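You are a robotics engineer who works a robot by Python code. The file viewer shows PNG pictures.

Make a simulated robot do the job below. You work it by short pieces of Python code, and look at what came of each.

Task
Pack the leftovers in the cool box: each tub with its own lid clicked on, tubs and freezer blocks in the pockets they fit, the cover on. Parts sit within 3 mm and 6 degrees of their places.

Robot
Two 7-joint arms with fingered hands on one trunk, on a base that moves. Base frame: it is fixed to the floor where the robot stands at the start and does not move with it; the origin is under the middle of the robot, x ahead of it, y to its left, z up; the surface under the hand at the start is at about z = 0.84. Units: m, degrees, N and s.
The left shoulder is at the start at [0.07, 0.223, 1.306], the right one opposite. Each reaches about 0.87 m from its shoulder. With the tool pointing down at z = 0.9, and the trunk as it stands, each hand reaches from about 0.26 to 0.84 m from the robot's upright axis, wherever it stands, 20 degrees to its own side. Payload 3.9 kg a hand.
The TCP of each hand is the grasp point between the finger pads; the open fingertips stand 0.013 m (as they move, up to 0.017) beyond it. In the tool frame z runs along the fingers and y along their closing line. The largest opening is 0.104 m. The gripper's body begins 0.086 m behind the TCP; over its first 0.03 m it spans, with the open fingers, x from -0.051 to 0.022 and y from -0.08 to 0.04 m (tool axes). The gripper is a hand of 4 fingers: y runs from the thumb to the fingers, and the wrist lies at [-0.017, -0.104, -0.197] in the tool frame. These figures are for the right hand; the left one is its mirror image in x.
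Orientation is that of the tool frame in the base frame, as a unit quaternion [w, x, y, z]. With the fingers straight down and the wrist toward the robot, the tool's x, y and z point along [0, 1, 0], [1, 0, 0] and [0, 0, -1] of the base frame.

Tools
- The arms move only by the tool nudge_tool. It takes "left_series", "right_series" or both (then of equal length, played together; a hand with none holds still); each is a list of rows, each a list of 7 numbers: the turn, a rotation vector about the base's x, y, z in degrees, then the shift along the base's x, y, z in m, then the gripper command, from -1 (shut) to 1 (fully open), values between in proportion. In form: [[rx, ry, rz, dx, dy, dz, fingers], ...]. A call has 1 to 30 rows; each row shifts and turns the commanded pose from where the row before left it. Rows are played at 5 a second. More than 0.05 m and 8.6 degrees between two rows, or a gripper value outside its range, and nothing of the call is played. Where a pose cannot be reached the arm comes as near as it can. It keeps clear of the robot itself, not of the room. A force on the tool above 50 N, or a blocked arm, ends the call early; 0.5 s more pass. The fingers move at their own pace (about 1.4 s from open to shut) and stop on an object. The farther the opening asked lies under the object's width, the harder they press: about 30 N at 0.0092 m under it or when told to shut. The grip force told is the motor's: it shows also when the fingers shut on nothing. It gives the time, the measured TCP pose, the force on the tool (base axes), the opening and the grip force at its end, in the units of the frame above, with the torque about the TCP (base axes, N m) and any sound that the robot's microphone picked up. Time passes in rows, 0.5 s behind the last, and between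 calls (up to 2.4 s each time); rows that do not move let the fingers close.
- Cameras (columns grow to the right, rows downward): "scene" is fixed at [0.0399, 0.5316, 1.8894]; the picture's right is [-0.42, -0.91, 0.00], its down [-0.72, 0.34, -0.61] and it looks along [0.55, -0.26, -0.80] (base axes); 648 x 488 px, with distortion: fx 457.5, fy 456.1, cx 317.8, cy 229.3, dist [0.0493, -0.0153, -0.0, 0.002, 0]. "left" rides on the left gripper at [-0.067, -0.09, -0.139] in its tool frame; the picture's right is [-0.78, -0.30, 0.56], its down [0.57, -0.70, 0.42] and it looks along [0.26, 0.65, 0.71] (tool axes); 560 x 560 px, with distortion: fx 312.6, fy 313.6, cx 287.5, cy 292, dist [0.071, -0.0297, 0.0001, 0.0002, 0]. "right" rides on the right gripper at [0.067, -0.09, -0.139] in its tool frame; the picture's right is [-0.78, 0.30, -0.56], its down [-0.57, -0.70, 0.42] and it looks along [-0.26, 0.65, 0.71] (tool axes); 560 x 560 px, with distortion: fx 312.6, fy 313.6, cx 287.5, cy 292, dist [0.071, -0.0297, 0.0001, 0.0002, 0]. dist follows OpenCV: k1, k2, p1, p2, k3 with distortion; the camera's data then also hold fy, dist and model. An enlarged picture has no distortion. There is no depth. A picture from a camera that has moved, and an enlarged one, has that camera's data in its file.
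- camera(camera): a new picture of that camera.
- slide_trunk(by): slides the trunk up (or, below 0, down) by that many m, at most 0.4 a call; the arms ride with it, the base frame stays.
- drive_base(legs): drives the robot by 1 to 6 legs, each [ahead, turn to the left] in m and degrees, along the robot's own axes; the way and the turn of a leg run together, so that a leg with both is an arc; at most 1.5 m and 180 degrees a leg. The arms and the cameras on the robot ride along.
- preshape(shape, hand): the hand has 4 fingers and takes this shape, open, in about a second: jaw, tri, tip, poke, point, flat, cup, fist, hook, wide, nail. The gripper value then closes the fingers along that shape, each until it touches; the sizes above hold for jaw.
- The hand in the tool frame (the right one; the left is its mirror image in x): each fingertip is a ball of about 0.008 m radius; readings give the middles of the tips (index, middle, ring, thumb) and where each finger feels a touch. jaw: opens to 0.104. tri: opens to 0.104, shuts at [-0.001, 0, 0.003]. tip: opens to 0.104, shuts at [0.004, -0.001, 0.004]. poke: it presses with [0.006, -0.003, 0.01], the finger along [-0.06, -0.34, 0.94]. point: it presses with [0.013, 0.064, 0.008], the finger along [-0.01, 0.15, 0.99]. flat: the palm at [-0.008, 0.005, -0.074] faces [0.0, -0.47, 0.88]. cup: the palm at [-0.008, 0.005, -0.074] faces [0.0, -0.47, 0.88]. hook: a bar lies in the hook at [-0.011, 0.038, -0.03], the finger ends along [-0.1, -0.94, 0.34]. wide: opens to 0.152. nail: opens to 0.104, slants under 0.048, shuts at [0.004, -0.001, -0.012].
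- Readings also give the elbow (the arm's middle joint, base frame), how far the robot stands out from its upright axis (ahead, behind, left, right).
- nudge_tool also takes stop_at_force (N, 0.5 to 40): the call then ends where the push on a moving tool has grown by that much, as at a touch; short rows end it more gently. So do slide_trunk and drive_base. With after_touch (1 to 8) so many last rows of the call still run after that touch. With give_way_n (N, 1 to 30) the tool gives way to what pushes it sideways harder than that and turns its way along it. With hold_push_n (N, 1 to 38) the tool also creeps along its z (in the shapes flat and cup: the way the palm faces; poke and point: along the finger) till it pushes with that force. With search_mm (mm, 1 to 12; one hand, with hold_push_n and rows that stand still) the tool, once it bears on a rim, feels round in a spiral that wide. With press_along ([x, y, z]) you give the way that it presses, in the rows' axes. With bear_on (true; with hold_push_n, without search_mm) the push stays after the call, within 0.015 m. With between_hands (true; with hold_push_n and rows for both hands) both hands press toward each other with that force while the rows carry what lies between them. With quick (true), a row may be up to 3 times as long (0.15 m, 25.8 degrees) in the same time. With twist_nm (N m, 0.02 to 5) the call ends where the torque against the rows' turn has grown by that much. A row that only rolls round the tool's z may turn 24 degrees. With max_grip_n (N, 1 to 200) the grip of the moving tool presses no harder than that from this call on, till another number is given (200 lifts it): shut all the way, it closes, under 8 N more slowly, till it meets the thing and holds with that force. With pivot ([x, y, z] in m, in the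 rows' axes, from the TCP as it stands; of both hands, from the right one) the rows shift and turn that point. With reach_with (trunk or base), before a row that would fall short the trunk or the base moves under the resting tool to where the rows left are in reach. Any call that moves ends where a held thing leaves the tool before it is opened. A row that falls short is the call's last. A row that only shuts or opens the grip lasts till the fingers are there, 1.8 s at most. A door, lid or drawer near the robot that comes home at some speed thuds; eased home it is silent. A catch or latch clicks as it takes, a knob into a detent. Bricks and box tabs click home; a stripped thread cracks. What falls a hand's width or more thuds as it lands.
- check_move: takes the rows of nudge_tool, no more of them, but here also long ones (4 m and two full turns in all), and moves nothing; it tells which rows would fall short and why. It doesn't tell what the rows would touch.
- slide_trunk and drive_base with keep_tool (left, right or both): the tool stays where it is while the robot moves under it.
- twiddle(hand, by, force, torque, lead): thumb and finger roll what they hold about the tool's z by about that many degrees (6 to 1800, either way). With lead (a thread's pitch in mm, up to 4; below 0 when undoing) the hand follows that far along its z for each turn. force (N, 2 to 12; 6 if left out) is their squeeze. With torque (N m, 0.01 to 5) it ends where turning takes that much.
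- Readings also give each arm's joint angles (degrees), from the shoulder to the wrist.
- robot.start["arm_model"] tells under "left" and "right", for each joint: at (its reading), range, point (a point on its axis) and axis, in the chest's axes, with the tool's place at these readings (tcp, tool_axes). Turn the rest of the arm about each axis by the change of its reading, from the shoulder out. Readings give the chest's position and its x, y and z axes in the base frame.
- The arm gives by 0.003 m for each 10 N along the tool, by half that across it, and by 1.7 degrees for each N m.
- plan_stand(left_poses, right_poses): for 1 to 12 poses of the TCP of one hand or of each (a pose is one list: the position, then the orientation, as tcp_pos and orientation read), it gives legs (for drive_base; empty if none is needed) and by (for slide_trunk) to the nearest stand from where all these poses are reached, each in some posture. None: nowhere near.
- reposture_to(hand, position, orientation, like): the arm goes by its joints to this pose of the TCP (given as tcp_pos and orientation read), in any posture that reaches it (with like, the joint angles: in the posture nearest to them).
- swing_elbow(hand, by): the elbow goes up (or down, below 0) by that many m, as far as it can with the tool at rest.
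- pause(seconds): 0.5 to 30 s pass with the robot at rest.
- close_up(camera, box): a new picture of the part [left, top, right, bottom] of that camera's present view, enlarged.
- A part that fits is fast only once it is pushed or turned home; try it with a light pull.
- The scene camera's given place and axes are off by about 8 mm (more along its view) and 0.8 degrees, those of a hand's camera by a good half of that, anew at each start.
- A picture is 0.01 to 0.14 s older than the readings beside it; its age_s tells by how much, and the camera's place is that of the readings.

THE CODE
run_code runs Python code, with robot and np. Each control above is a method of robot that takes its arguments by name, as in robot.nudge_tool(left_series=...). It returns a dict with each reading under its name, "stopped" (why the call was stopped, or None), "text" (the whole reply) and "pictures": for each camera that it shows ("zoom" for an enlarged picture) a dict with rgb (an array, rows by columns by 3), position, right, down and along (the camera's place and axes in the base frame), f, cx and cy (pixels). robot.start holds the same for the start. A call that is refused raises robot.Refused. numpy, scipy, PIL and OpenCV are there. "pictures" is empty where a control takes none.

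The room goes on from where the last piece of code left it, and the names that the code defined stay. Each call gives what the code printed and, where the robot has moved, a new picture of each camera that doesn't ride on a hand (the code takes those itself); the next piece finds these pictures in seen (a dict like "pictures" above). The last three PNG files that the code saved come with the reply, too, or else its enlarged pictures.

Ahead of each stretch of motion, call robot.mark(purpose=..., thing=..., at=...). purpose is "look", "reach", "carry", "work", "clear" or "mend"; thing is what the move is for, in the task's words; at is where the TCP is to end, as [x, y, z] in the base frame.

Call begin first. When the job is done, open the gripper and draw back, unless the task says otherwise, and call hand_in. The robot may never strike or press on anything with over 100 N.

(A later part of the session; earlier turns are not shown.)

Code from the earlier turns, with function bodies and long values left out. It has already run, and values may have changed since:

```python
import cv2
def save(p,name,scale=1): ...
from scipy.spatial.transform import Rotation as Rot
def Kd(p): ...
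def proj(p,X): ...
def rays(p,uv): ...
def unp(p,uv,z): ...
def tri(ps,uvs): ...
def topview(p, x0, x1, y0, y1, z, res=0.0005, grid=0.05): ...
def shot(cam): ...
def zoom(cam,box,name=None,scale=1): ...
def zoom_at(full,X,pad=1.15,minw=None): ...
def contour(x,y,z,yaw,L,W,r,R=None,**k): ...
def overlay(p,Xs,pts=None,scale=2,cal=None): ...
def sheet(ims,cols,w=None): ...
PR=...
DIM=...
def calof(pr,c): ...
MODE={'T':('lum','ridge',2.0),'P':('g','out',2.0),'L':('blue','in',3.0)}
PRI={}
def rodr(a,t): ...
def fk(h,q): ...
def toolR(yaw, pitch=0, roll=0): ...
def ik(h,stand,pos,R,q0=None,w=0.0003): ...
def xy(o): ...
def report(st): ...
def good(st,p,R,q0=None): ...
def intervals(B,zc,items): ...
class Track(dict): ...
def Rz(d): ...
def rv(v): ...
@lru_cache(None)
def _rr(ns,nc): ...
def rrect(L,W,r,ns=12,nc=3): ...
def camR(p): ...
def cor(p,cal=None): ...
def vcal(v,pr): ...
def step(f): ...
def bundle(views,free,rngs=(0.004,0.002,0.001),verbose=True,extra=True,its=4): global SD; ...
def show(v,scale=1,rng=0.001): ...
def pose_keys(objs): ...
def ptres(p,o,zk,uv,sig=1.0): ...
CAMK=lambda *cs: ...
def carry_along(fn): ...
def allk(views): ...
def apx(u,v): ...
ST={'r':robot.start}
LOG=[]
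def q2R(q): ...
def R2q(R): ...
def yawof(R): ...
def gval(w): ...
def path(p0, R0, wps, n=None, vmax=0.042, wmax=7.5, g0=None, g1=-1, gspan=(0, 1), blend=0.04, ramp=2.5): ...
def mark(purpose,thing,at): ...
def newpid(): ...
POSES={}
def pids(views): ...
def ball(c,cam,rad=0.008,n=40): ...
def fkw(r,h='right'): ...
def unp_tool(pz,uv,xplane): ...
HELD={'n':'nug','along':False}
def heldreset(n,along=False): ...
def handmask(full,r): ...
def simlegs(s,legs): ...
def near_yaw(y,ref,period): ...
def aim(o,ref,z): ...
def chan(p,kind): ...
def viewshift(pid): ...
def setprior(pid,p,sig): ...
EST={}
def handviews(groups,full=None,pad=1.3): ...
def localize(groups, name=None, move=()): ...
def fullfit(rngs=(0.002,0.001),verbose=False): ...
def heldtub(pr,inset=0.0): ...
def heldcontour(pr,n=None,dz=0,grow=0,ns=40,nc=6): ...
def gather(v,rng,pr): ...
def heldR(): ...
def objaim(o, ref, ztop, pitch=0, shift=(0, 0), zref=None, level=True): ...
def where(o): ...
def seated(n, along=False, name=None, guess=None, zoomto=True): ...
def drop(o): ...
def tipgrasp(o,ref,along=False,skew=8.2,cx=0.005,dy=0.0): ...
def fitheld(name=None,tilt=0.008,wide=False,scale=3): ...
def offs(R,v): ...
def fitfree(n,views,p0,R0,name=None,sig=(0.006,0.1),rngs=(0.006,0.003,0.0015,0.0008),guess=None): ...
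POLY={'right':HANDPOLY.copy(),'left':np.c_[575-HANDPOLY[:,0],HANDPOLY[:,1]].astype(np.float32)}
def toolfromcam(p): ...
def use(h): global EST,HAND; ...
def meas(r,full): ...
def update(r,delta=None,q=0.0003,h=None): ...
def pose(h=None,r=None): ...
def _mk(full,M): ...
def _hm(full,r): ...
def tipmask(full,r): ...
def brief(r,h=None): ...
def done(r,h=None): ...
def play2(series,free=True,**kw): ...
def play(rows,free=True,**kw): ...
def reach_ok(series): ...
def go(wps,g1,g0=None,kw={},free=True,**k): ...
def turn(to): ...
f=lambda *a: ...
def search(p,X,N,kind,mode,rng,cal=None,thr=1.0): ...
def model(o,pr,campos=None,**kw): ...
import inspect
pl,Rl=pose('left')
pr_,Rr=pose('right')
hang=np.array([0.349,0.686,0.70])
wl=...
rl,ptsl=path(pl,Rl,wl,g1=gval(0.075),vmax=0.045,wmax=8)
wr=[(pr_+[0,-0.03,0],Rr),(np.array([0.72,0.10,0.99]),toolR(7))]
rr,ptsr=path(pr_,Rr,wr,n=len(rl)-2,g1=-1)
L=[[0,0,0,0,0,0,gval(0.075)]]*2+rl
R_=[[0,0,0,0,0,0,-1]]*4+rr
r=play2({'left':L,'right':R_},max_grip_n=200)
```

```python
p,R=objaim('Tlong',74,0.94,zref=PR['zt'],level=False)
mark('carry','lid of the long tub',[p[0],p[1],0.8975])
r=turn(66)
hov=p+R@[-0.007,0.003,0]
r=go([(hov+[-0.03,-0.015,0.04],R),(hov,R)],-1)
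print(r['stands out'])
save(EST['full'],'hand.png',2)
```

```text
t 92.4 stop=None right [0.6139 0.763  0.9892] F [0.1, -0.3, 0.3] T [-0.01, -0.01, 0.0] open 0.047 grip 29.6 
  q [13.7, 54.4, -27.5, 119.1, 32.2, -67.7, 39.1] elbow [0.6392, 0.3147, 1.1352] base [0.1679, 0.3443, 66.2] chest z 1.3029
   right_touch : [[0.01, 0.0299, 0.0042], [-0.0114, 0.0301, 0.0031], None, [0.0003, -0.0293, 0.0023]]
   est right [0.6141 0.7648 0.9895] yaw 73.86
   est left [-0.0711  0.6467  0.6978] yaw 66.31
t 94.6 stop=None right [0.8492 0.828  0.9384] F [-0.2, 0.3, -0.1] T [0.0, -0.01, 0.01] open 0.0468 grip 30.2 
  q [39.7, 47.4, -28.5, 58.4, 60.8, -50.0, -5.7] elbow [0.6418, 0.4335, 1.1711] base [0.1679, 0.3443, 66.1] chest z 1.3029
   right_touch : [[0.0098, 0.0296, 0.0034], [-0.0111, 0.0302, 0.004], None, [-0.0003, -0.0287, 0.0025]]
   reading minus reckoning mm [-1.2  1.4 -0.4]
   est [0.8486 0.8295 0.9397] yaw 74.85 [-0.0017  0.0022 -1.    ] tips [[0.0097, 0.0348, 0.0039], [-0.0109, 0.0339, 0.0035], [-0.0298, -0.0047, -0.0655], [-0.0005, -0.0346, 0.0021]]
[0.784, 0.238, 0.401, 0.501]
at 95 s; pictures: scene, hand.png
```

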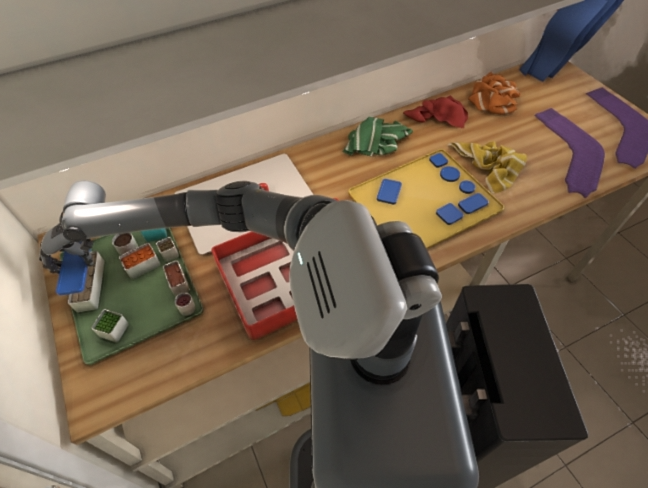

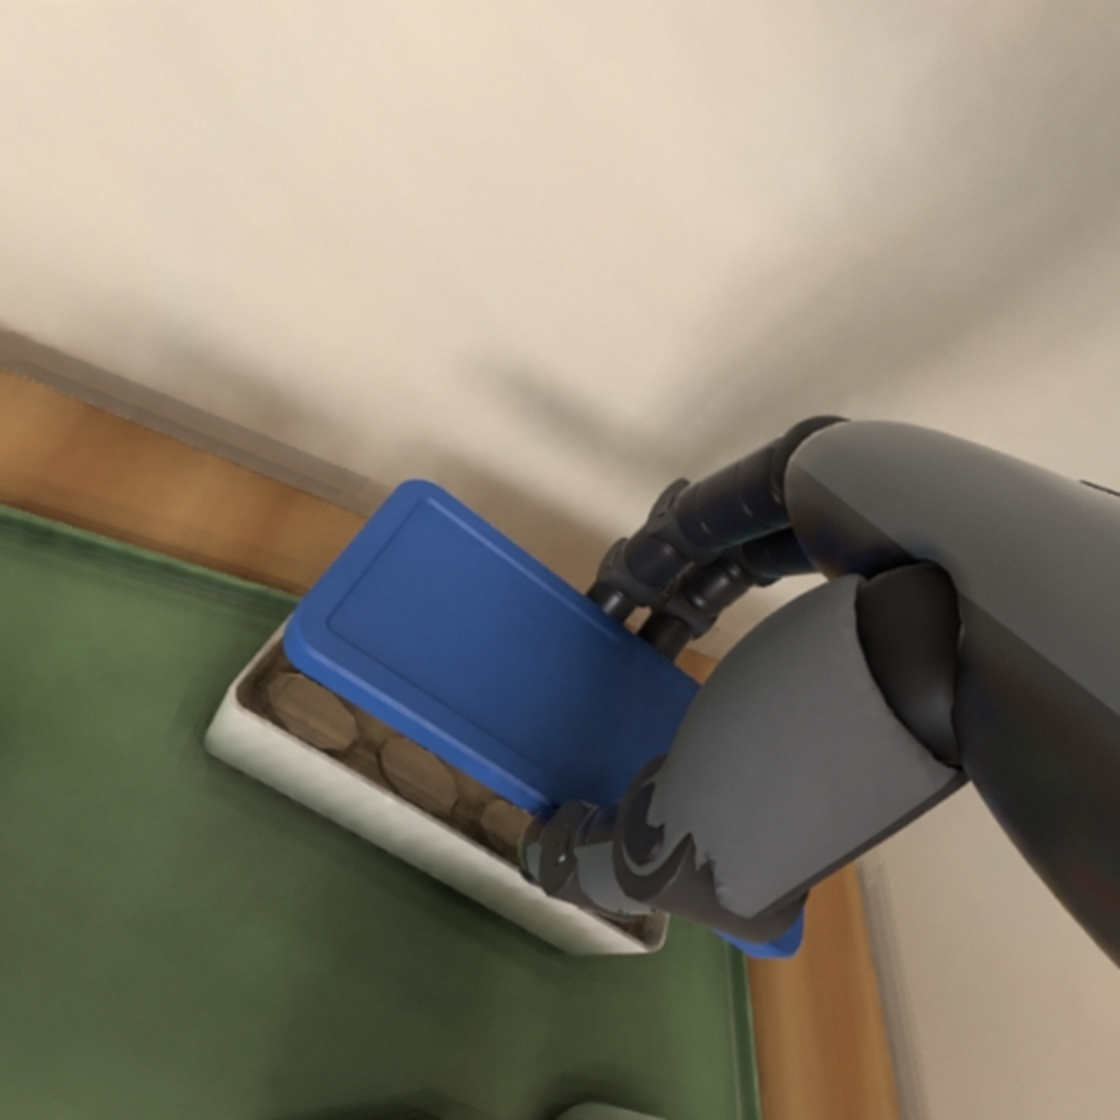

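```python
print(POLY['right'])
vs=localize([['Tlong']],'loc.png')
v=fitheld('held.png',tilt=0.03,wide=False,scale=2)
```

```text
[[320.  257.5]
 [332.5 239. ]
 [350.  231. ]
 [385.  218.5]
 [410.  204. ]
 [460.  210. ]
 [565.  242.5]
 [565.  490. ]
 [482.5 395. ]
 [404.  449. ]
 [396.  469. ]
 [372.5 474. ]
 [340.  464. ]
 [320.  470. ]
 [302.5 435. ]
 [304.  407.5]
 [311.  389. ]
 [330.  374. ]
 [348.  339. ]
 [381.  306. ]
 [404.  292.5]
 [399.  284. ]
 [375.  292. ]
 [350.  305. ]
 [330.  295. ]]
v21_ Tlong:15/0.08
localized [0.8494 0.8309 0.9401] shift mm [0.78 1.41 0.46] rot [-0.01 -0.    0.  ] sd [1.01 0.43 1.73]
held (outline matched 186 mm): H.x=1.07(0.11) H.y=0.81(0.18) H.z=-1.01(0.32) H.a=1.44(0.22) H.rx=-2.04(0.74) H.ry=-0.65(0.51)
at 95 s; pictures: loc.png, held.png
```

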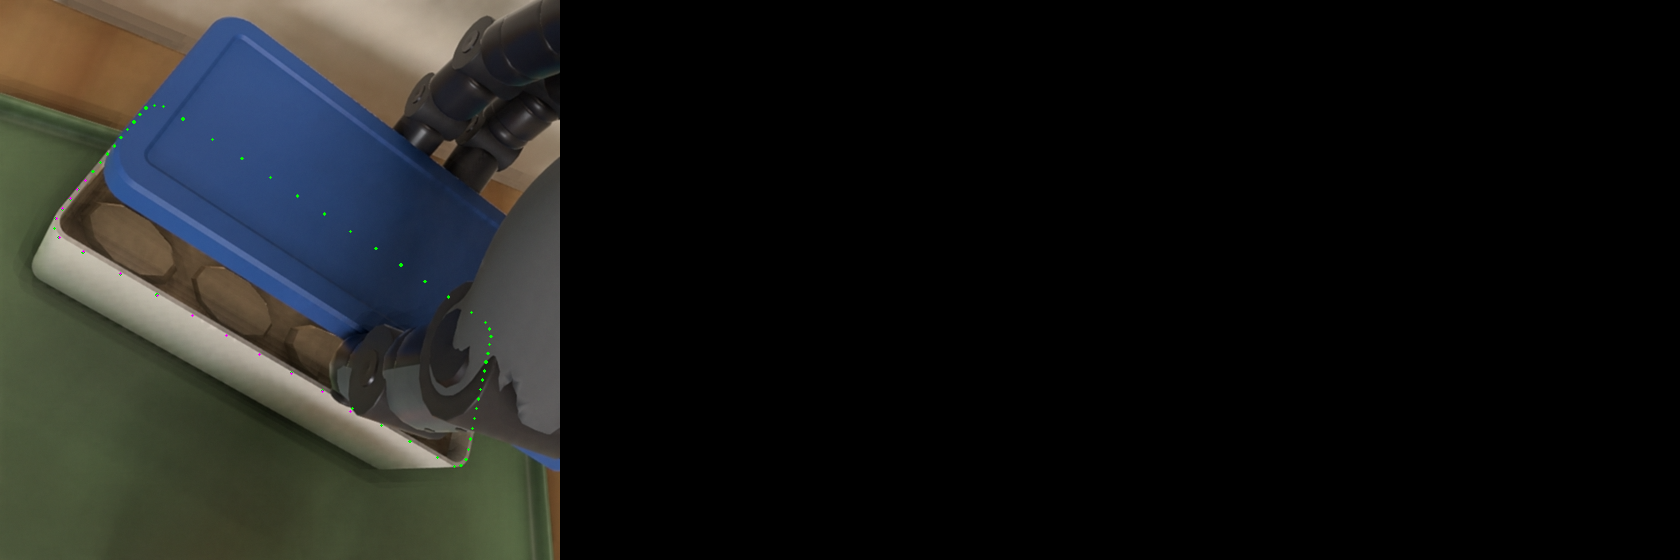

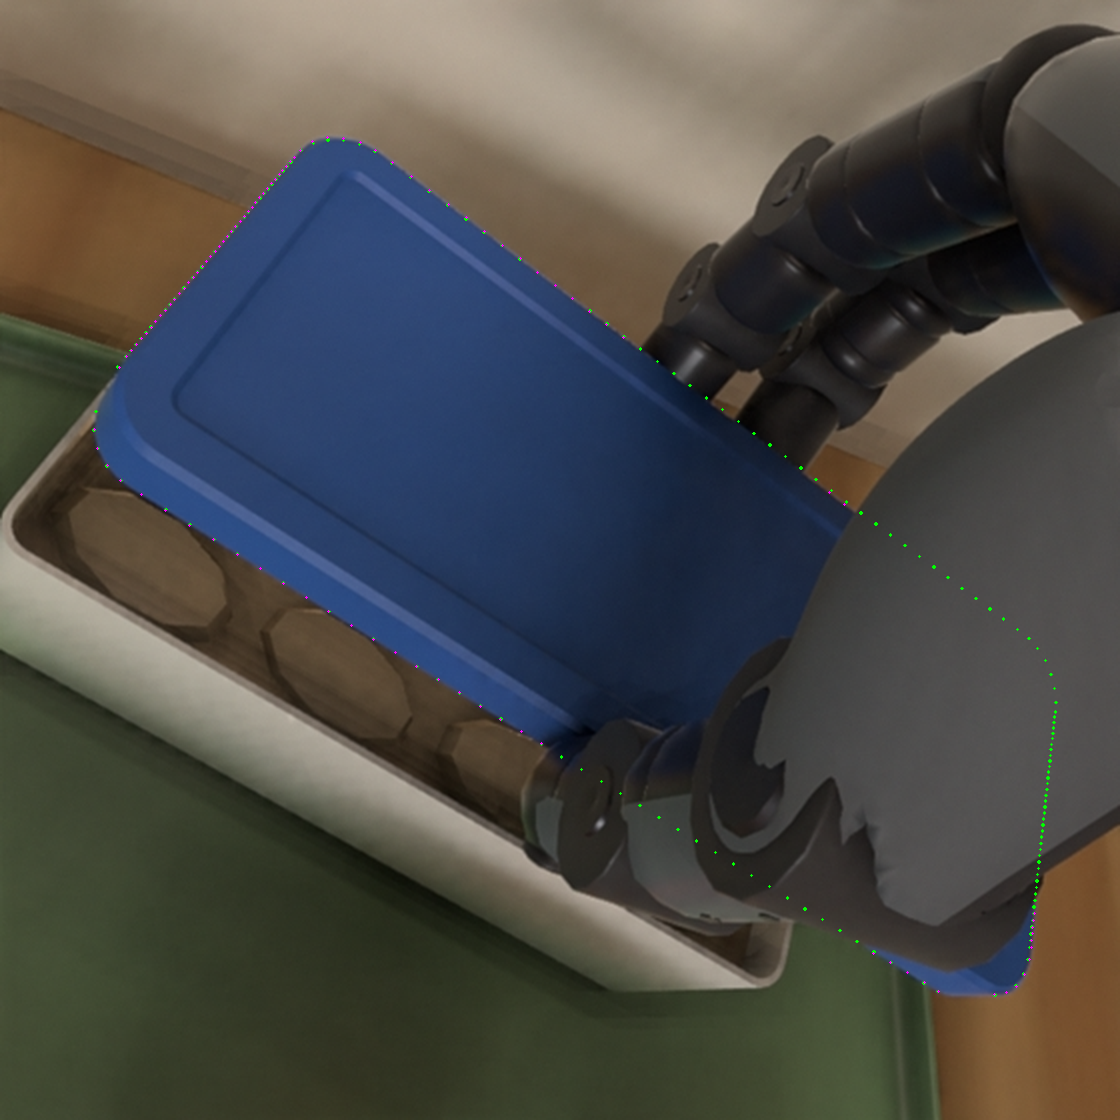

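```python
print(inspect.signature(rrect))
_model5=model
def model(o,pr,campos=None,**kw):
    if o[0] in 'TPL' and not kw: kw=dict(ns=30)
    return _model5(o,pr,campos,**kw)
def tubfit(o,name=None,extra=(),open_poly=None,turn_=True):
    vs=handviews([[o]]+[list(g) for g in extra],pad=1.2); pid=vs[0]['pid']
    if open_poly is not None: cv2.fillPoly(vs[0]['mask'].M,[np.array(open_poly,np.int32)],0)
    old={k:PRI[k] for k in CAMK(pid)}
    for i in range(3,6): PRI[pid+str(i)]=(old[pid+str(i)][0],0.0015)
    ks=CAMK(pid)+([o+'.a'] if turn_ and o[1:] not in('rnd','rs') and o[0]!='P' else []); a0=PR[o+'.a']; PRI[o+'.a']=(a0,0.7)
    bundle(vs,ks,rngs=(0.003,0.0015,0.001),extra=False); PRI.update(old); PRI.pop(o+'.a')
    p=toolfromcam(EST['full'])[0]+viewshift(pid); print('localized',p,'shift mm',((p-EST['p'])*1000).round(2),'rot',np.degrees(calof(PR,pid)[:3]).round(2),'sd',(np.array([SD[k] for k in CAMK(pid)[3:]])*1000).round(2),'turn %.2f'%(PR[o+'.a']-a0))
    EST['p'],EST['var']=p,0.0002**2
    if name: save(sheet([show(v,2 if len(vs)==1 else 1) for v in vs],min(3,len(vs))),name)
    return vs
vs=tubfit('Tlong','loc.png',open_poly=[[295,461],[340,461],[340,480],[295,480]])
def fitheld2(name=None,zsig=0.003,tilt=0.05):
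    full=EST['full']; HELD['pose']=toolfromcam(full); objs=['H']+(['HU'] if HELD.get('tub') else [])
    X=np.concatenate([model(o,PR,cor(full)['position'])[0] for o in objs]); u=proj(cor(full),X)
    v=dict(p=zoom_at(full,X[u[:,0]<400],1.2),objs=objs,mask=tipmask(full,ST['r']),hand=_hm(full,ST['r']),w=2)
    PRI.update({'H.z':(PR['H.z'],zsig),'H.rx':(0,tilt),'H.ry':(0,tilt)})
    K=['H.x','H.y','H.z','H.a','H.rx','H.ry']; bundle([v],K,rngs=(0.0015,0.0008),extra=False,its=4)
    print(' '.join('%s=%.2f(%.2f)'%(k,PR[k]*s,SD[k]*s) for k,s in zip(K,(1000,1000,1000,1,57.3,57.3))))
    if name: save(show(v,2),name)
fitheld2('held.png')
```

```text
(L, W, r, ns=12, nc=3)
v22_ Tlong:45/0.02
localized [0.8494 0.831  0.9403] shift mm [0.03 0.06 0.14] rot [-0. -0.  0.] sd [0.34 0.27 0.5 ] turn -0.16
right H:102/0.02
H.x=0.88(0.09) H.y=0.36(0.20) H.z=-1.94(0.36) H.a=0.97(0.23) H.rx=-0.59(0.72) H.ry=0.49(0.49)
at 95 s; pictures: loc.png, held.png
```

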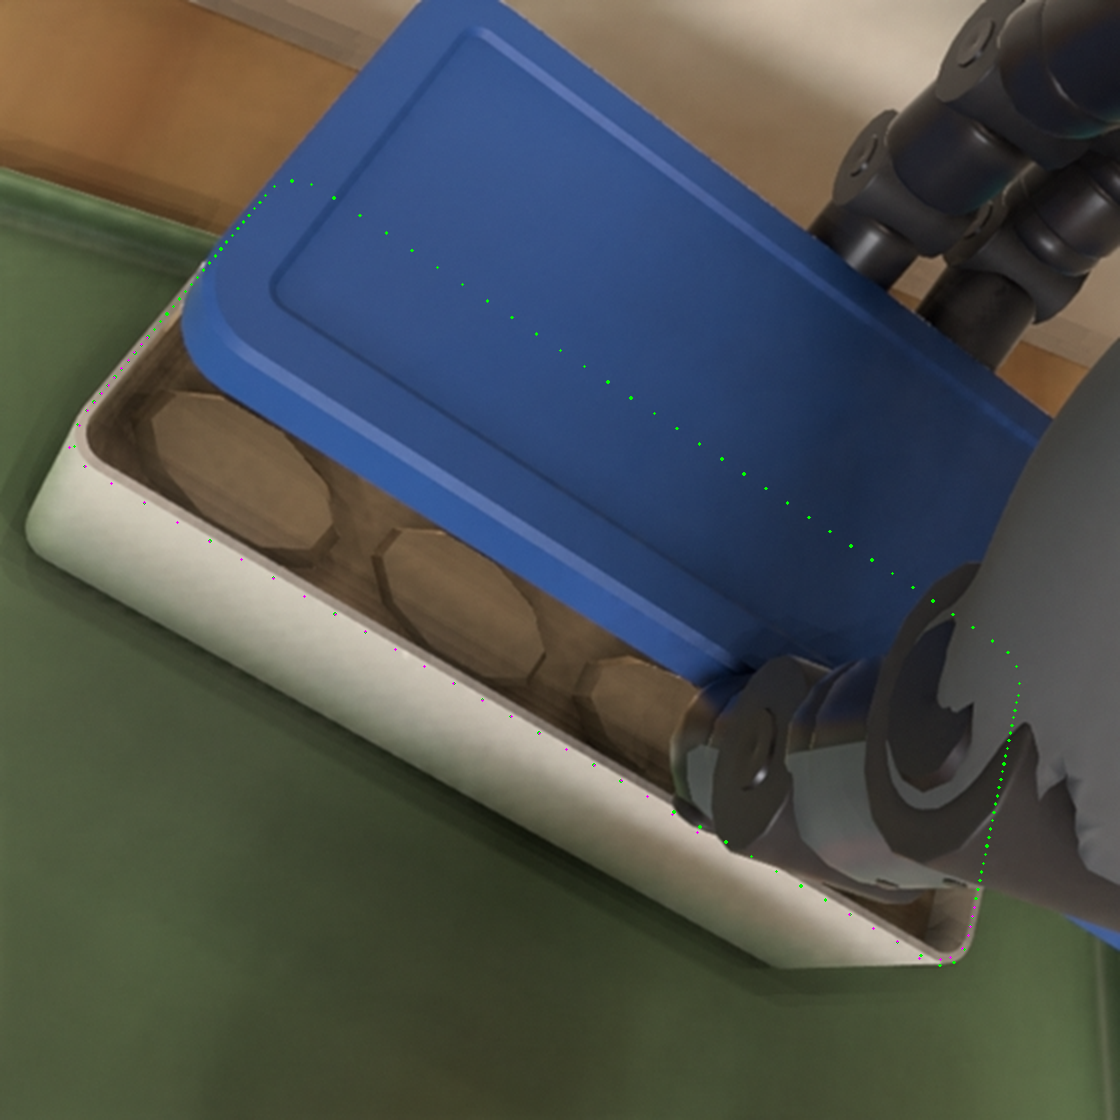

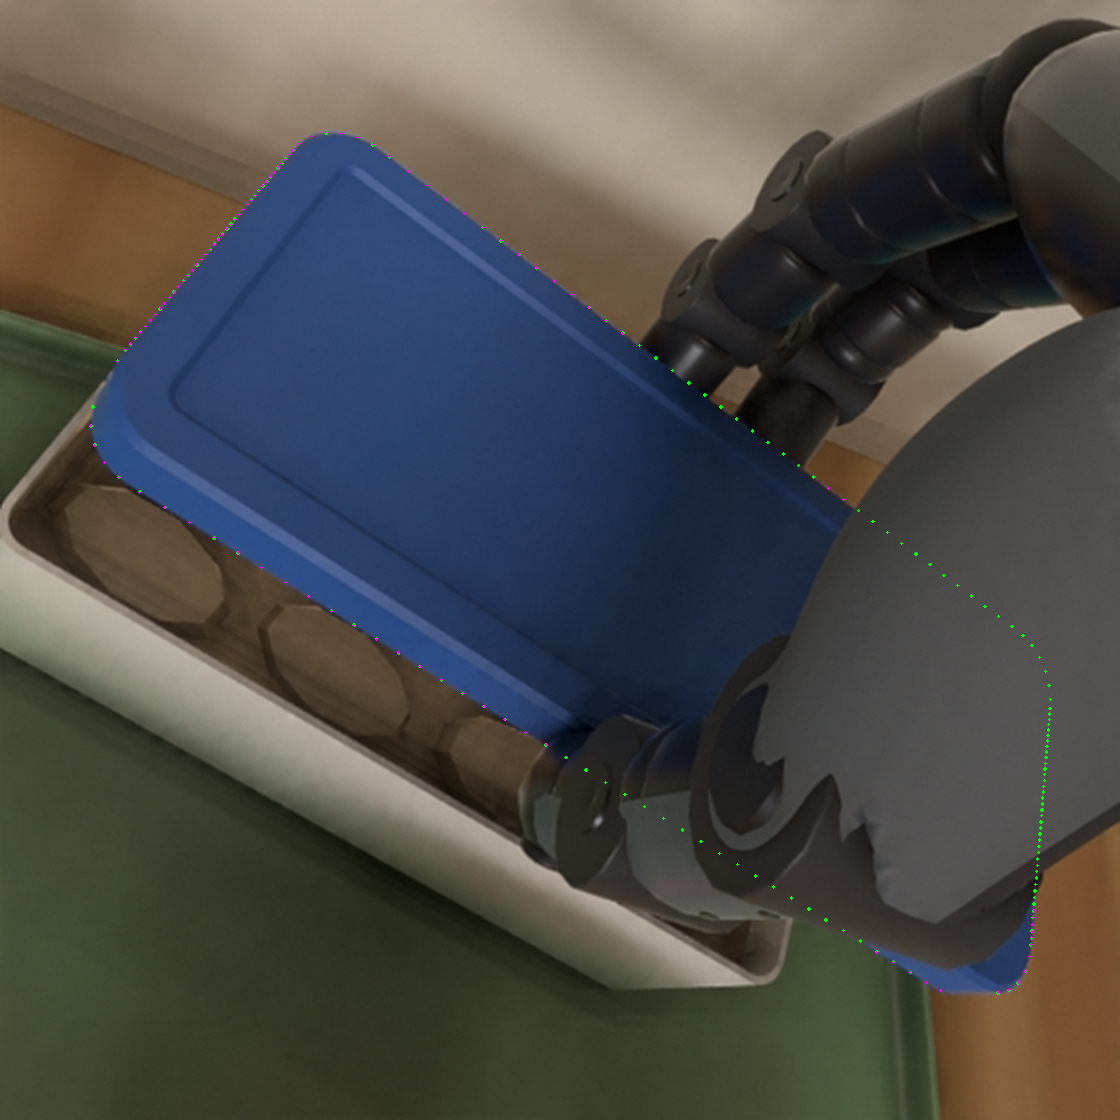

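```python
_model6=model
PR['tt']=0.0015
def model(o,pr,campos=None,**kw):
    if o[0] in 'SR':
        n=o[1:]; t='T'+n; Ln,Wn=DIM[n]; ins=pr['tt'] if o[0]=='R' else 0
        return contour(pr[t+'.x'],pr[t+'.y'],pr['zt'],pr[t+'.a'],pr[Ln]-2*ins,pr[Wn]-2*ins,None if n in('rnd','rs') else pr['rt']+0.00075-ins,ns=30)
    return _model6(o,pr,campos,**kw)
MODE['S']=('min','in',2.0); MODE['R']=('lum','out',2.0)
_gather2=gather
def gather(v,rng,pr):
    out=_gather2(v,rng,pr)
    for o,m,n,ok,mp,pos in out:
        if o[0] in 'SRU':
            X,N=model(o,pr,pos); d=pos-X; f=(d*N).sum(1)/np.linalg.norm(d,axis=1)
            ok&=(f<-0.02) if o[0]=='S' else (f>0.02) if o[0]=='R' else (f>0.1)
    return out
def tubfit(o,name=None,extra=(),open_poly=None,turn_=True,parts='SR',rngs=(0.0025,0.0012,0.0007)):
    ex=lambda g:[k for x in g for k in ([c+x[1:] for c in parts] if x[0]=='T' else [x])]
    vs=handviews([ex([o])]+[ex(g) for g in extra],pad=1.25); pid=vs[0]['pid']
    if open_poly is not None: cv2.fillPoly(vs[0]['mask'].M,[np.array(open_poly,np.int32)],0)
    old={k:PRI[k] for k in CAMK(pid)}
    for i in range(3,6): PRI[pid+str(i)]=(old[pid+str(i)][0],0.0015)
    ks=CAMK(pid)+([o+'.a'] if turn_ and o[1:] not in('rnd','rs') and o[0]!='P' else []); a0=PR[o+'.a']; PRI[o+'.a']=(a0,0.7)
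    bundle(vs,ks,rngs=rngs,extra=False); PRI.update(old); PRI.pop(o+'.a')
    p=toolfromcam(EST['full'])[0]+viewshift(pid); print('localized',p,'shift mm',((p-EST['p'])*1000).round(2),'rot',np.degrees(calof(PR,pid)[:3]).round(2),'sd',(np.array([SD[k] for k in CAMK(pid)[3:]])*1000).round(2),'turn %.2f'%(PR[o+'.a']-a0))
    EST['p'],EST['var']=p,0.0002**2
    if name: save(sheet([show(v,2 if len(vs)==1 else 1) for v in vs],min(3,len(vs))),name)
    return vs
vs=tubfit('Tlong','loc.png',open_poly=[[295,461],[340,461],[340,480],[295,480]])
```

```text
v23_ Slong:15/0.02 Rlong:26/0.01
localized [0.8491 0.83   0.9403] shift mm [-0.3  -0.96  0.01] rot [0. 0. 0.] sd [0.32 0.27 0.45] turn 0.03
at 95 s; pictures: loc.png
```

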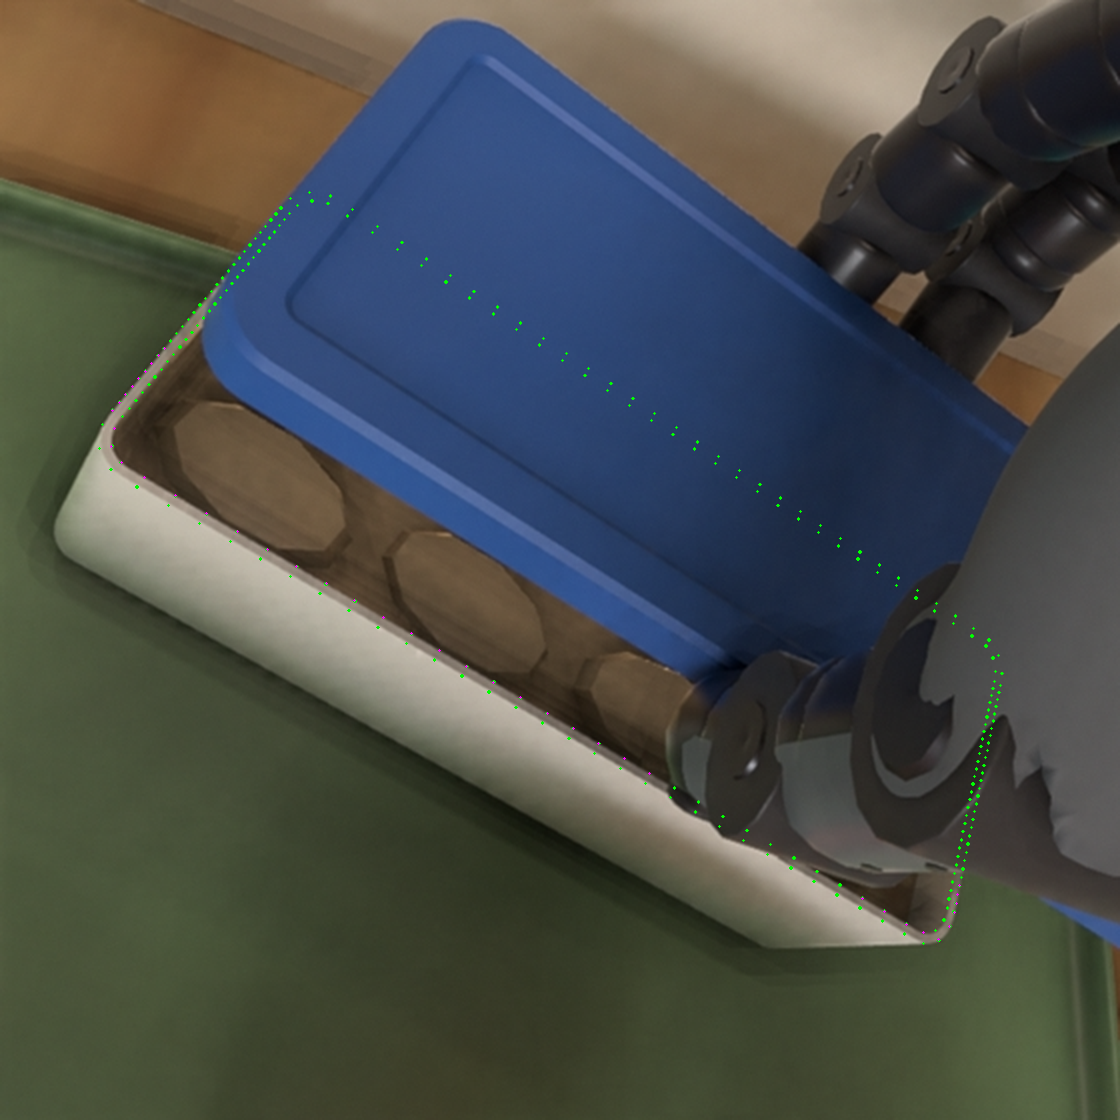

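```python
HELD['z']=-0.0019
p,R=objaim('Tlong',74,0.909,zref=PR['zt'],level=True); print(p,yawof(R),R[:,2])
r=go([(p+[0,0,0.008],R),(p,R)],-1,vmax=0.02,blend=0.008)
vs=tubfit('Tlong','loc.png',parts='SRU',open_poly=[[295,461],[340,461],[340,480],[295,480]])
fitheld2(zsig=0.0005,tilt=0.015)
p,R=objaim('Tlong',74,0.909,zref=PR['zt'],level=True); print('to go mm',((p-EST['p'])*1000).round(2),np.degrees(Rot.from_matrix(R@EST['R'].T).as_rotvec()).round(2))
```

```text
[0.8418 0.828  0.9071] 74.9547355155388 [ 0.0056 -0.0122 -0.9999]
t 95.7 stop=None right [0.844  0.8256 0.9054] F [-0.6, 0.2, -0.6] T [0.01, 0.0, 0.0] open 0.0468 grip 30.2 
  q [38.9, 44.9, -29.7, 55.3, 60.0, -47.0, -7.4] elbow [0.6333, 0.4336, 1.1611] base [0.1679, 0.3443, 66.1] chest z 1.3029
   right_touch : [[0.0102, 0.0313, 0.004], [-0.0116, 0.0299, 0.0042], None, [0.0005, -0.0294, 0.0031]]
   reading minus reckoning mm [ 1.1 -1.  -0.9]
   est [0.8422 0.8276 0.9067] yaw 75.35 [ 0.0061 -0.0123 -0.9999] tips [[0.0097, 0.0348, 0.0039], [-0.0109, 0.0339, 0.0035], [-0.0298, -0.0047, -0.0655], [-0.0005, -0.0346, 0.0021]]
v24_ Ulong:12/0.07
localized [0.8422 0.8261 0.9062] shift mm [ 0.01 -1.47 -0.51] rot [ 0.01  0.   -0.  ] sd [1.05 0.78 1.32] turn 0.07
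right H:103/0.02
H.x=0.91(0.08) H.y=0.49(0.16) H.z=-1.96(0.25) H.a=1.06(0.18) H.rx=-0.42(0.49) H.ry=0.41(0.34)
to go mm [-0.42  1.74  0.83] [ 0.19  0.06 -0.24]
at 96 s; pictures: scene, loc.png
```

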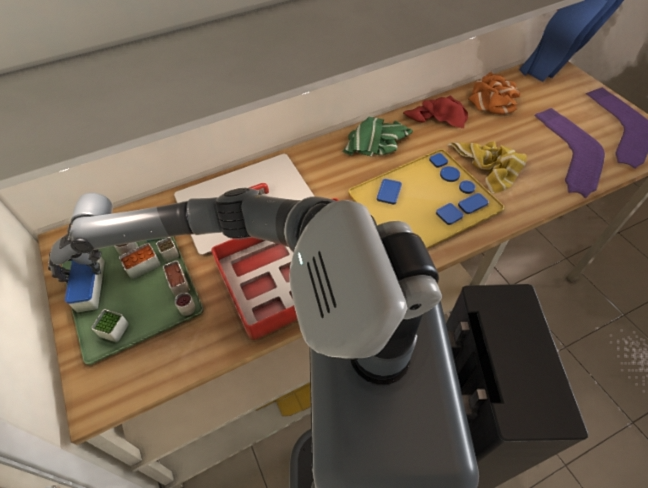

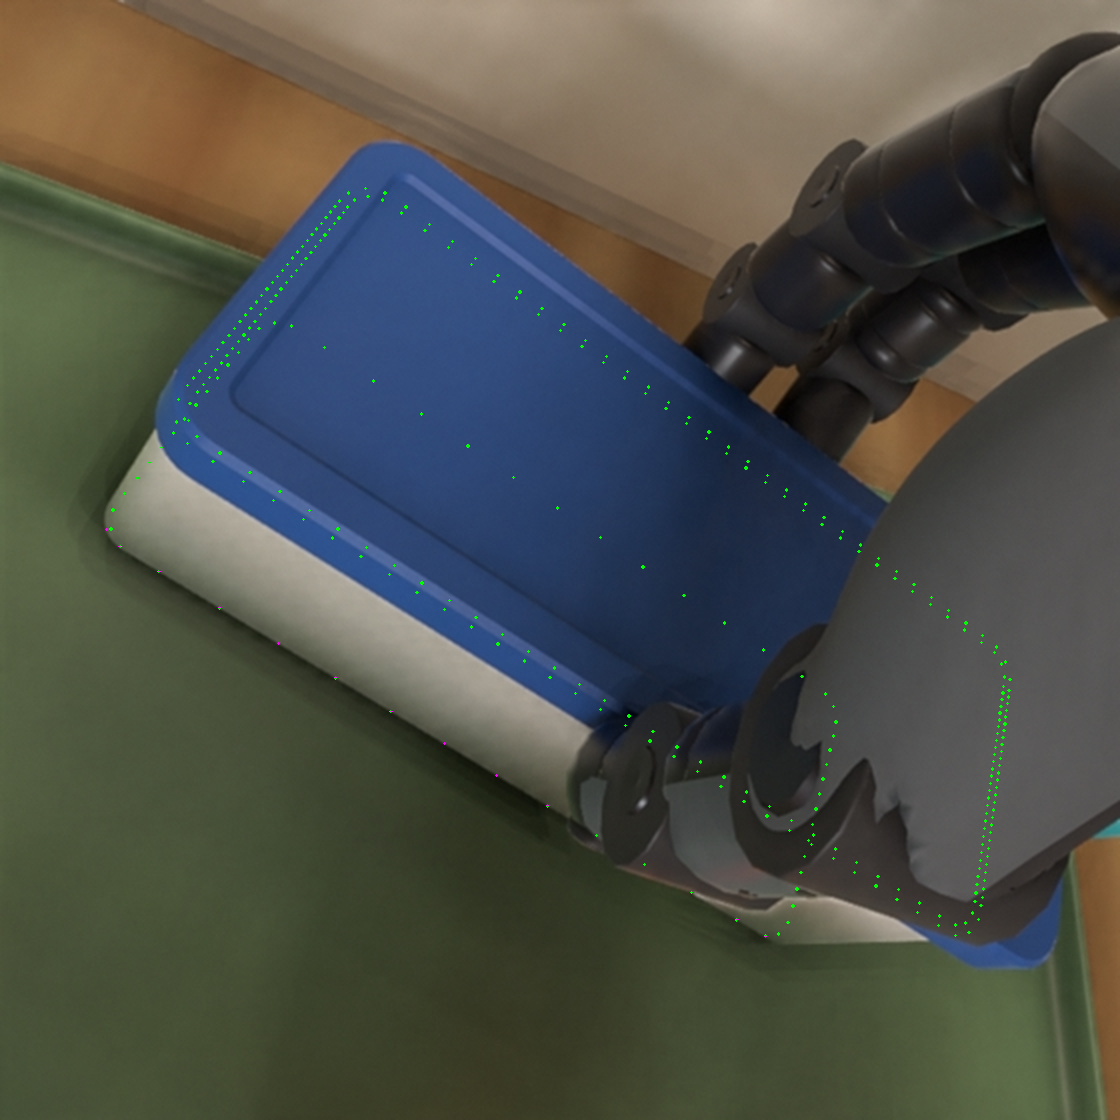

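```python
vnow=vs[0]
f23,r23=POSES['v23_']; f23=dict(f23); f23['cam']='right'
mk=handmask(f23,r23); cv2.fillPoly(mk.M,[np.array([[280,461],[340,461],[340,485],[280,485]],np.int32)],0)
vold=dict(p=f23,objs=['Ulong'],pid='v23_',mask=mk,w=3)
print(PR['zb'],PR['ib'])
z0_,i0_=PR['zb'],PR['ib']; PRI['ib']=(0.0006,0.001)
bundle([vold],['zb','ib'],rngs=(0.004,0.002,0.001),extra=False); print(PR['zb'],PR['ib'],SD)
save(show(vold,3),'old.png')
```

```text
0.846 0.0006
v23_ Ulong:14/0.10
0.8496323218978238 0.00038770684284352694 {'zb': np.float64(0.0014064665301630121), 'ib': np.float64(0.00032822372084743317)}
at 96 s; pictures: old.png
```

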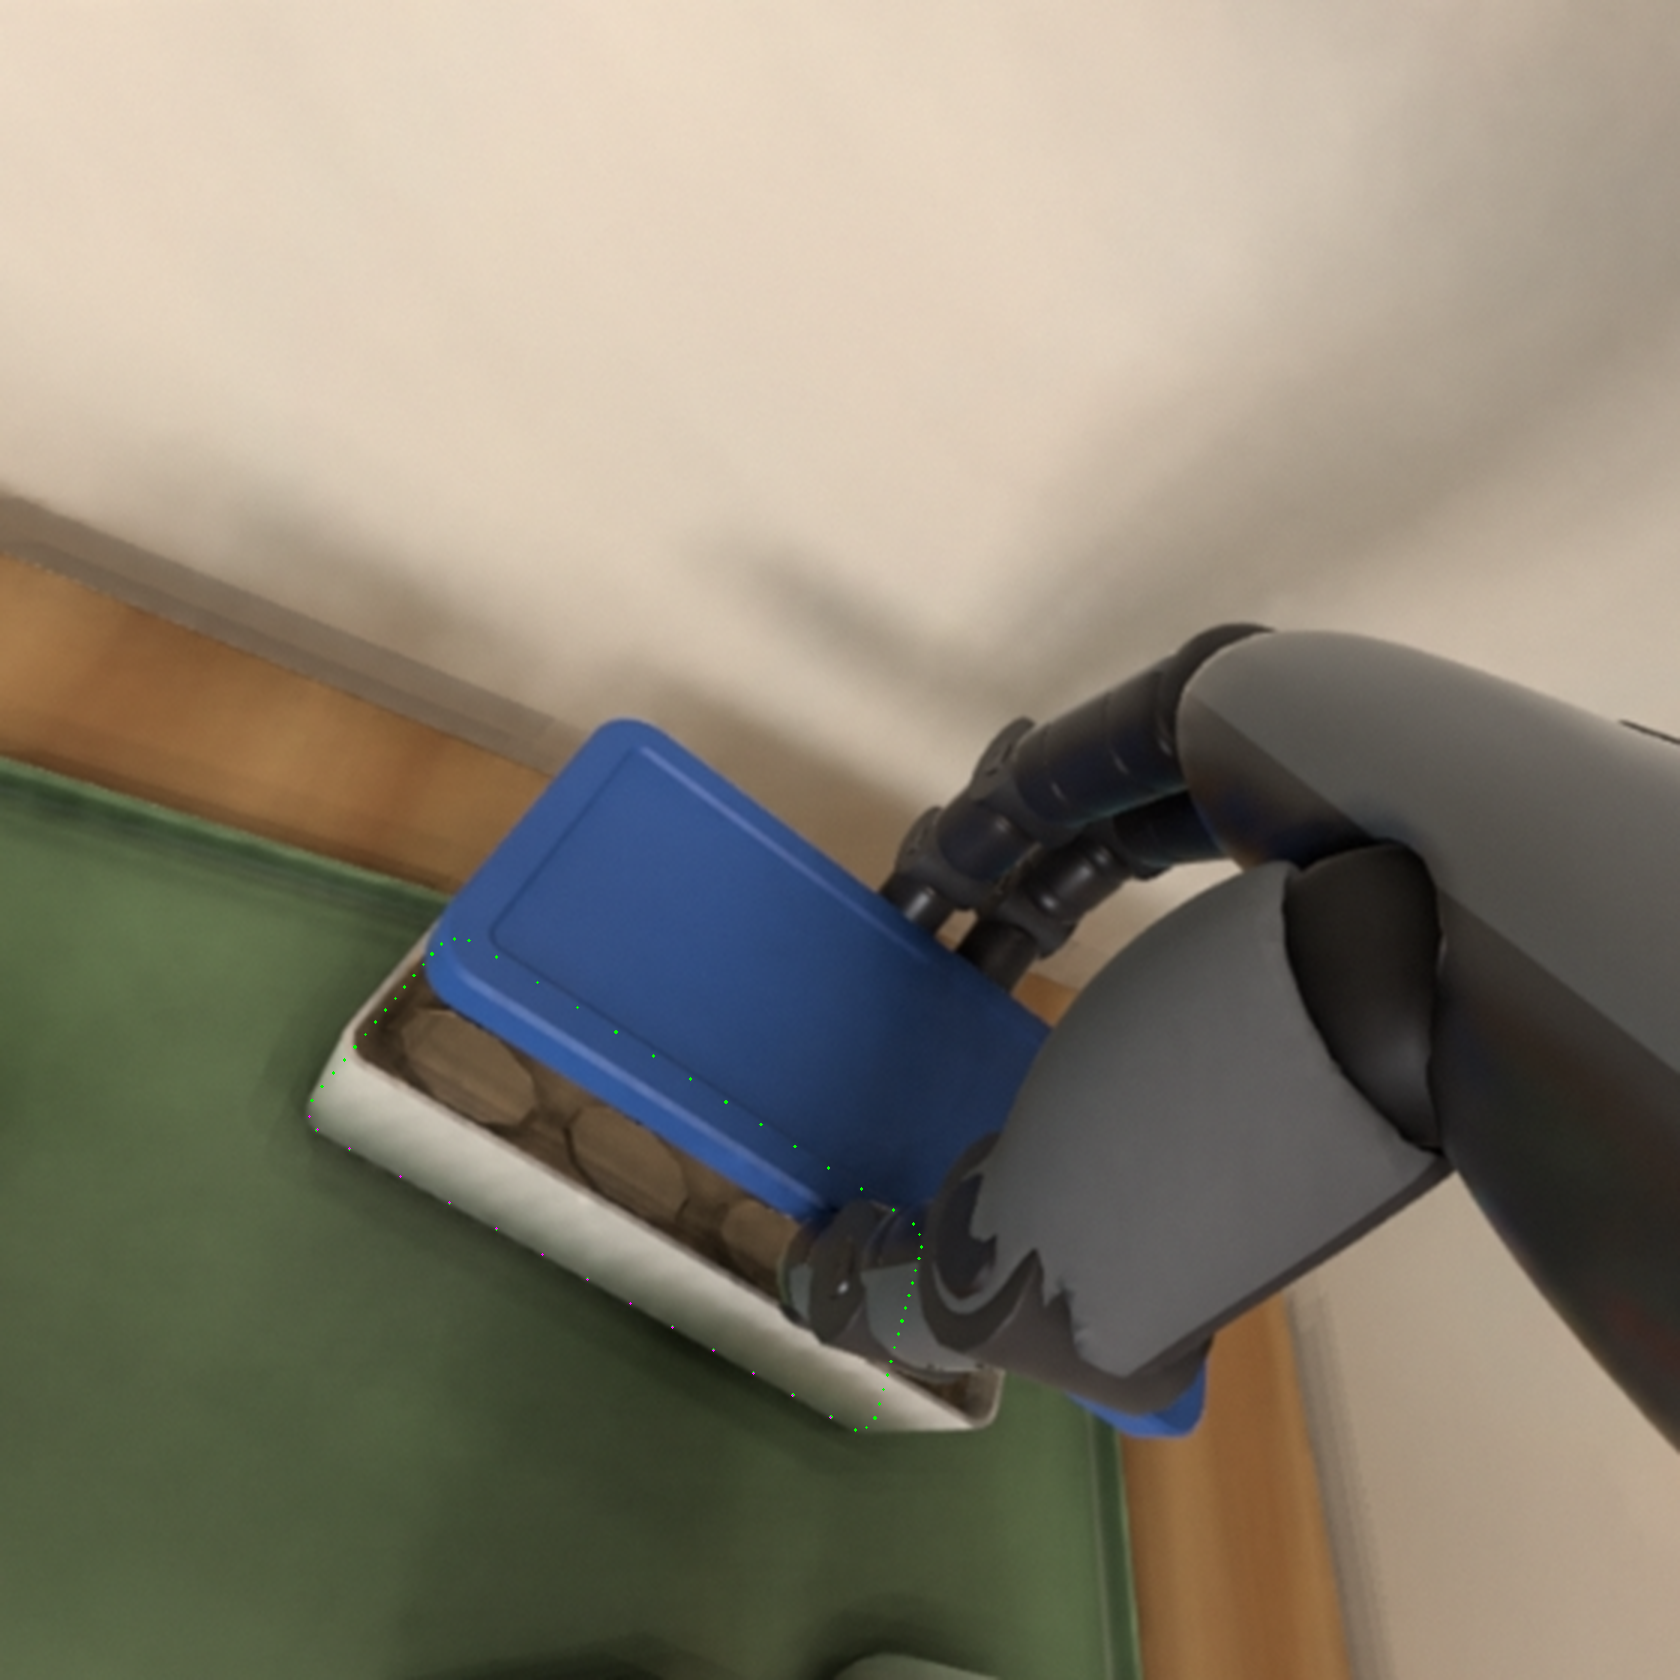

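```python
PR['zb']=0.8499; PR['ib']=0.0004
_model7=model
def model(o,pr,campos=None,**kw):
    if o[0]=='U':
        n=o[1:]; Ln,Wn=DIM[n]; t='T'+n
        return contour(pr[t+'.x'],pr[t+'.y'],pr['zb'],pr[t+'.a'],pr[Ln]-2*pr['ib'],pr[Wn]-2*pr['ib'],None if n in('rnd','rs') else pr['rt']+0.00075,ns=30,nc=8)
    return _model7(o,pr,campos,**kw)
bundle([vold],['zb'],rngs=(0.002,0.001),extra=False); print(PR['zb'])
EST['p']=np.array([0.8422,0.8276,0.9067])
vs=tubfit('Tlong','loc.png',parts='U',open_poly=[[295,461],[345,461],[345,480],[295,480]])
p,R=objaim('Tlong',74,0.909,zref=PR['zt'],level=True); print('to go mm',((p-EST['p'])*1000).round(2),np.degrees(Rot.from_matrix(R@EST['R'].T).as_rotvec()).round(2))
```

```text
v23_ Ulong:36/0.09
0.8496466509366464
v25_ Ulong:30/0.02
localized [0.8432 0.8267 0.9065] shift mm [ 0.96 -0.86 -0.22] rot [ 0.01 -0.    0.  ] sd [0.76 0.43 1.31] turn 0.03
to go mm [-1.35  1.14  0.56] [ 0.19  0.06 -0.21]
at 96 s; pictures: loc.png
```

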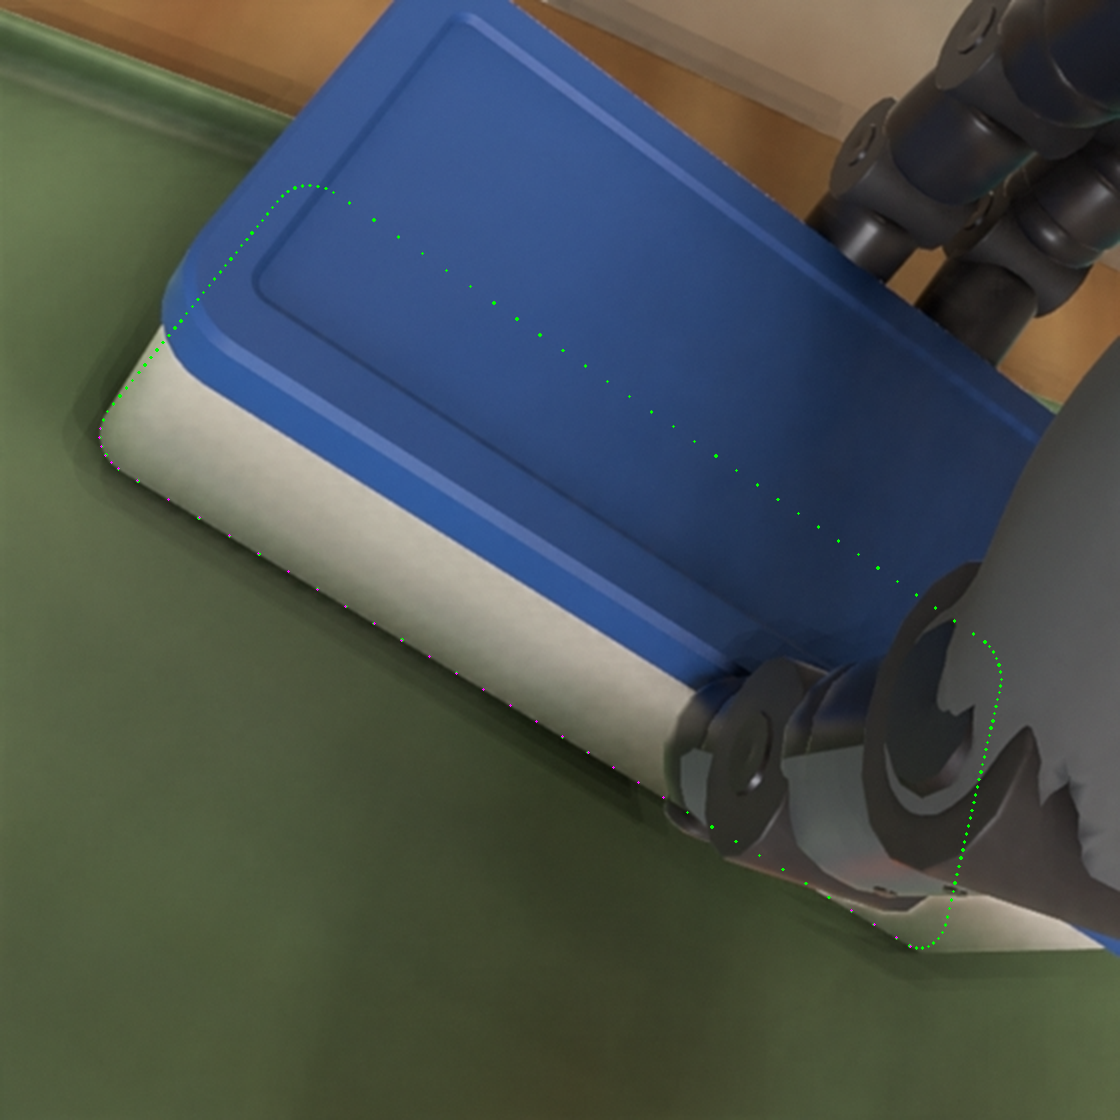

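```python
mark('work','lid of the long tub',[0.8418,0.828,0.8966])
rows=[[0.08,0,-0.1,-0.0007,0.0006,-0.001,-1],[0,0,0,-0.0004,0.0004,-0.001,-1]]+[[0,0,0,0,0,-0.0015,-1]]*8
r=play(rows,stop_at_force=4)
print('lid top',(EST['p']+EST['R']@[PR['H.x'],PR['H.y'],PR['H.z']]).round(4)); print(r['text'][:300])
vs=tubfit('Tlong','loc.png',parts='U',open_poly=[[295,461],[345,461],[345,480],[295,480]])
fitheld2(zsig=0.0005,tilt=0.015)
p,R=objaim('Tlong',74,0.899,zref=PR['zt'],level=True); print('to go mm',((p-EST['p'])*1000).round(2),np.degrees(Rot.from_matrix(R@EST['R'].T).as_rotvec()).round(2))
```

```text
t 98.4 stop=stopped in row 10 (right hand): the force on the tool changed by as much as was asked; the commanded pose now lies on the row's line, as far along as the tool got right [0.8424 0.8261 0.8946] F [0.3, 0.5, 1.4] T [0.07, -0.03, -0.01] open 0.0468 grip 29.7 
  q [39.1, 43.8, -29.9, 53.4, 60.0, -45.8, -8.3] elbow [0.6357, 0.4392, 1.1566] base [0.1679, 0.3443, 66.1] chest z 1.3029
   right_touch : [[0.0102, 0.0298, 0.0036], [-0.0107, 0.0308, 0.0046], None, [0.0007, -0.0291, 0.0035]]
   est [0.842  0.828  0.8956] yaw 75.26 [ 0.0073 -0.0077 -0.9999] tips [[0.0097, 0.0348, 0.0039], [-0.0109, 0.0339, 0.0035], [-0.0298, -0.0047, -0.0655], [-0.0005, -0.0346, 0.0021]]
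lid top [0.8412 0.8287 0.8976]
time: 98.4
left_tcp_pos: [-0.0717, 0.6466, 0.6981]
left_orientation: [0.004, 0.205, 0.979, 0.002]
left_force: [0.3, -0.7, 0.2]
left_wrist_torque: [0.04, 0.0, 0.0]
left_opening: 0.0742
left_finger_force: 0.0
left_shape: tri
left_fingertips: [[-0.0115, 0.045, 0.0037], [0.0108, 0.0448, 0.0031], [0.0294
v26_ Ulong:29/0.01
localized [0.8423 0.8285 0.8958] shift mm [0.31 0.46 0.22] rot [-0. -0.  0.] sd [0.74 0.41 1.32] turn -0.05
right H:102/0.03
H.x=0.96(0.08) H.y=0.49(0.16) H.z=-2.13(0.25) H.a=1.08(0.18) H.rx=-0.51(0.50) H.ry=0.36(0.34)
to go mm [-0.47 -0.61  1.06] [-0.14  0.2  -0.15]
at 98 s; pictures: scene, loc.png
```

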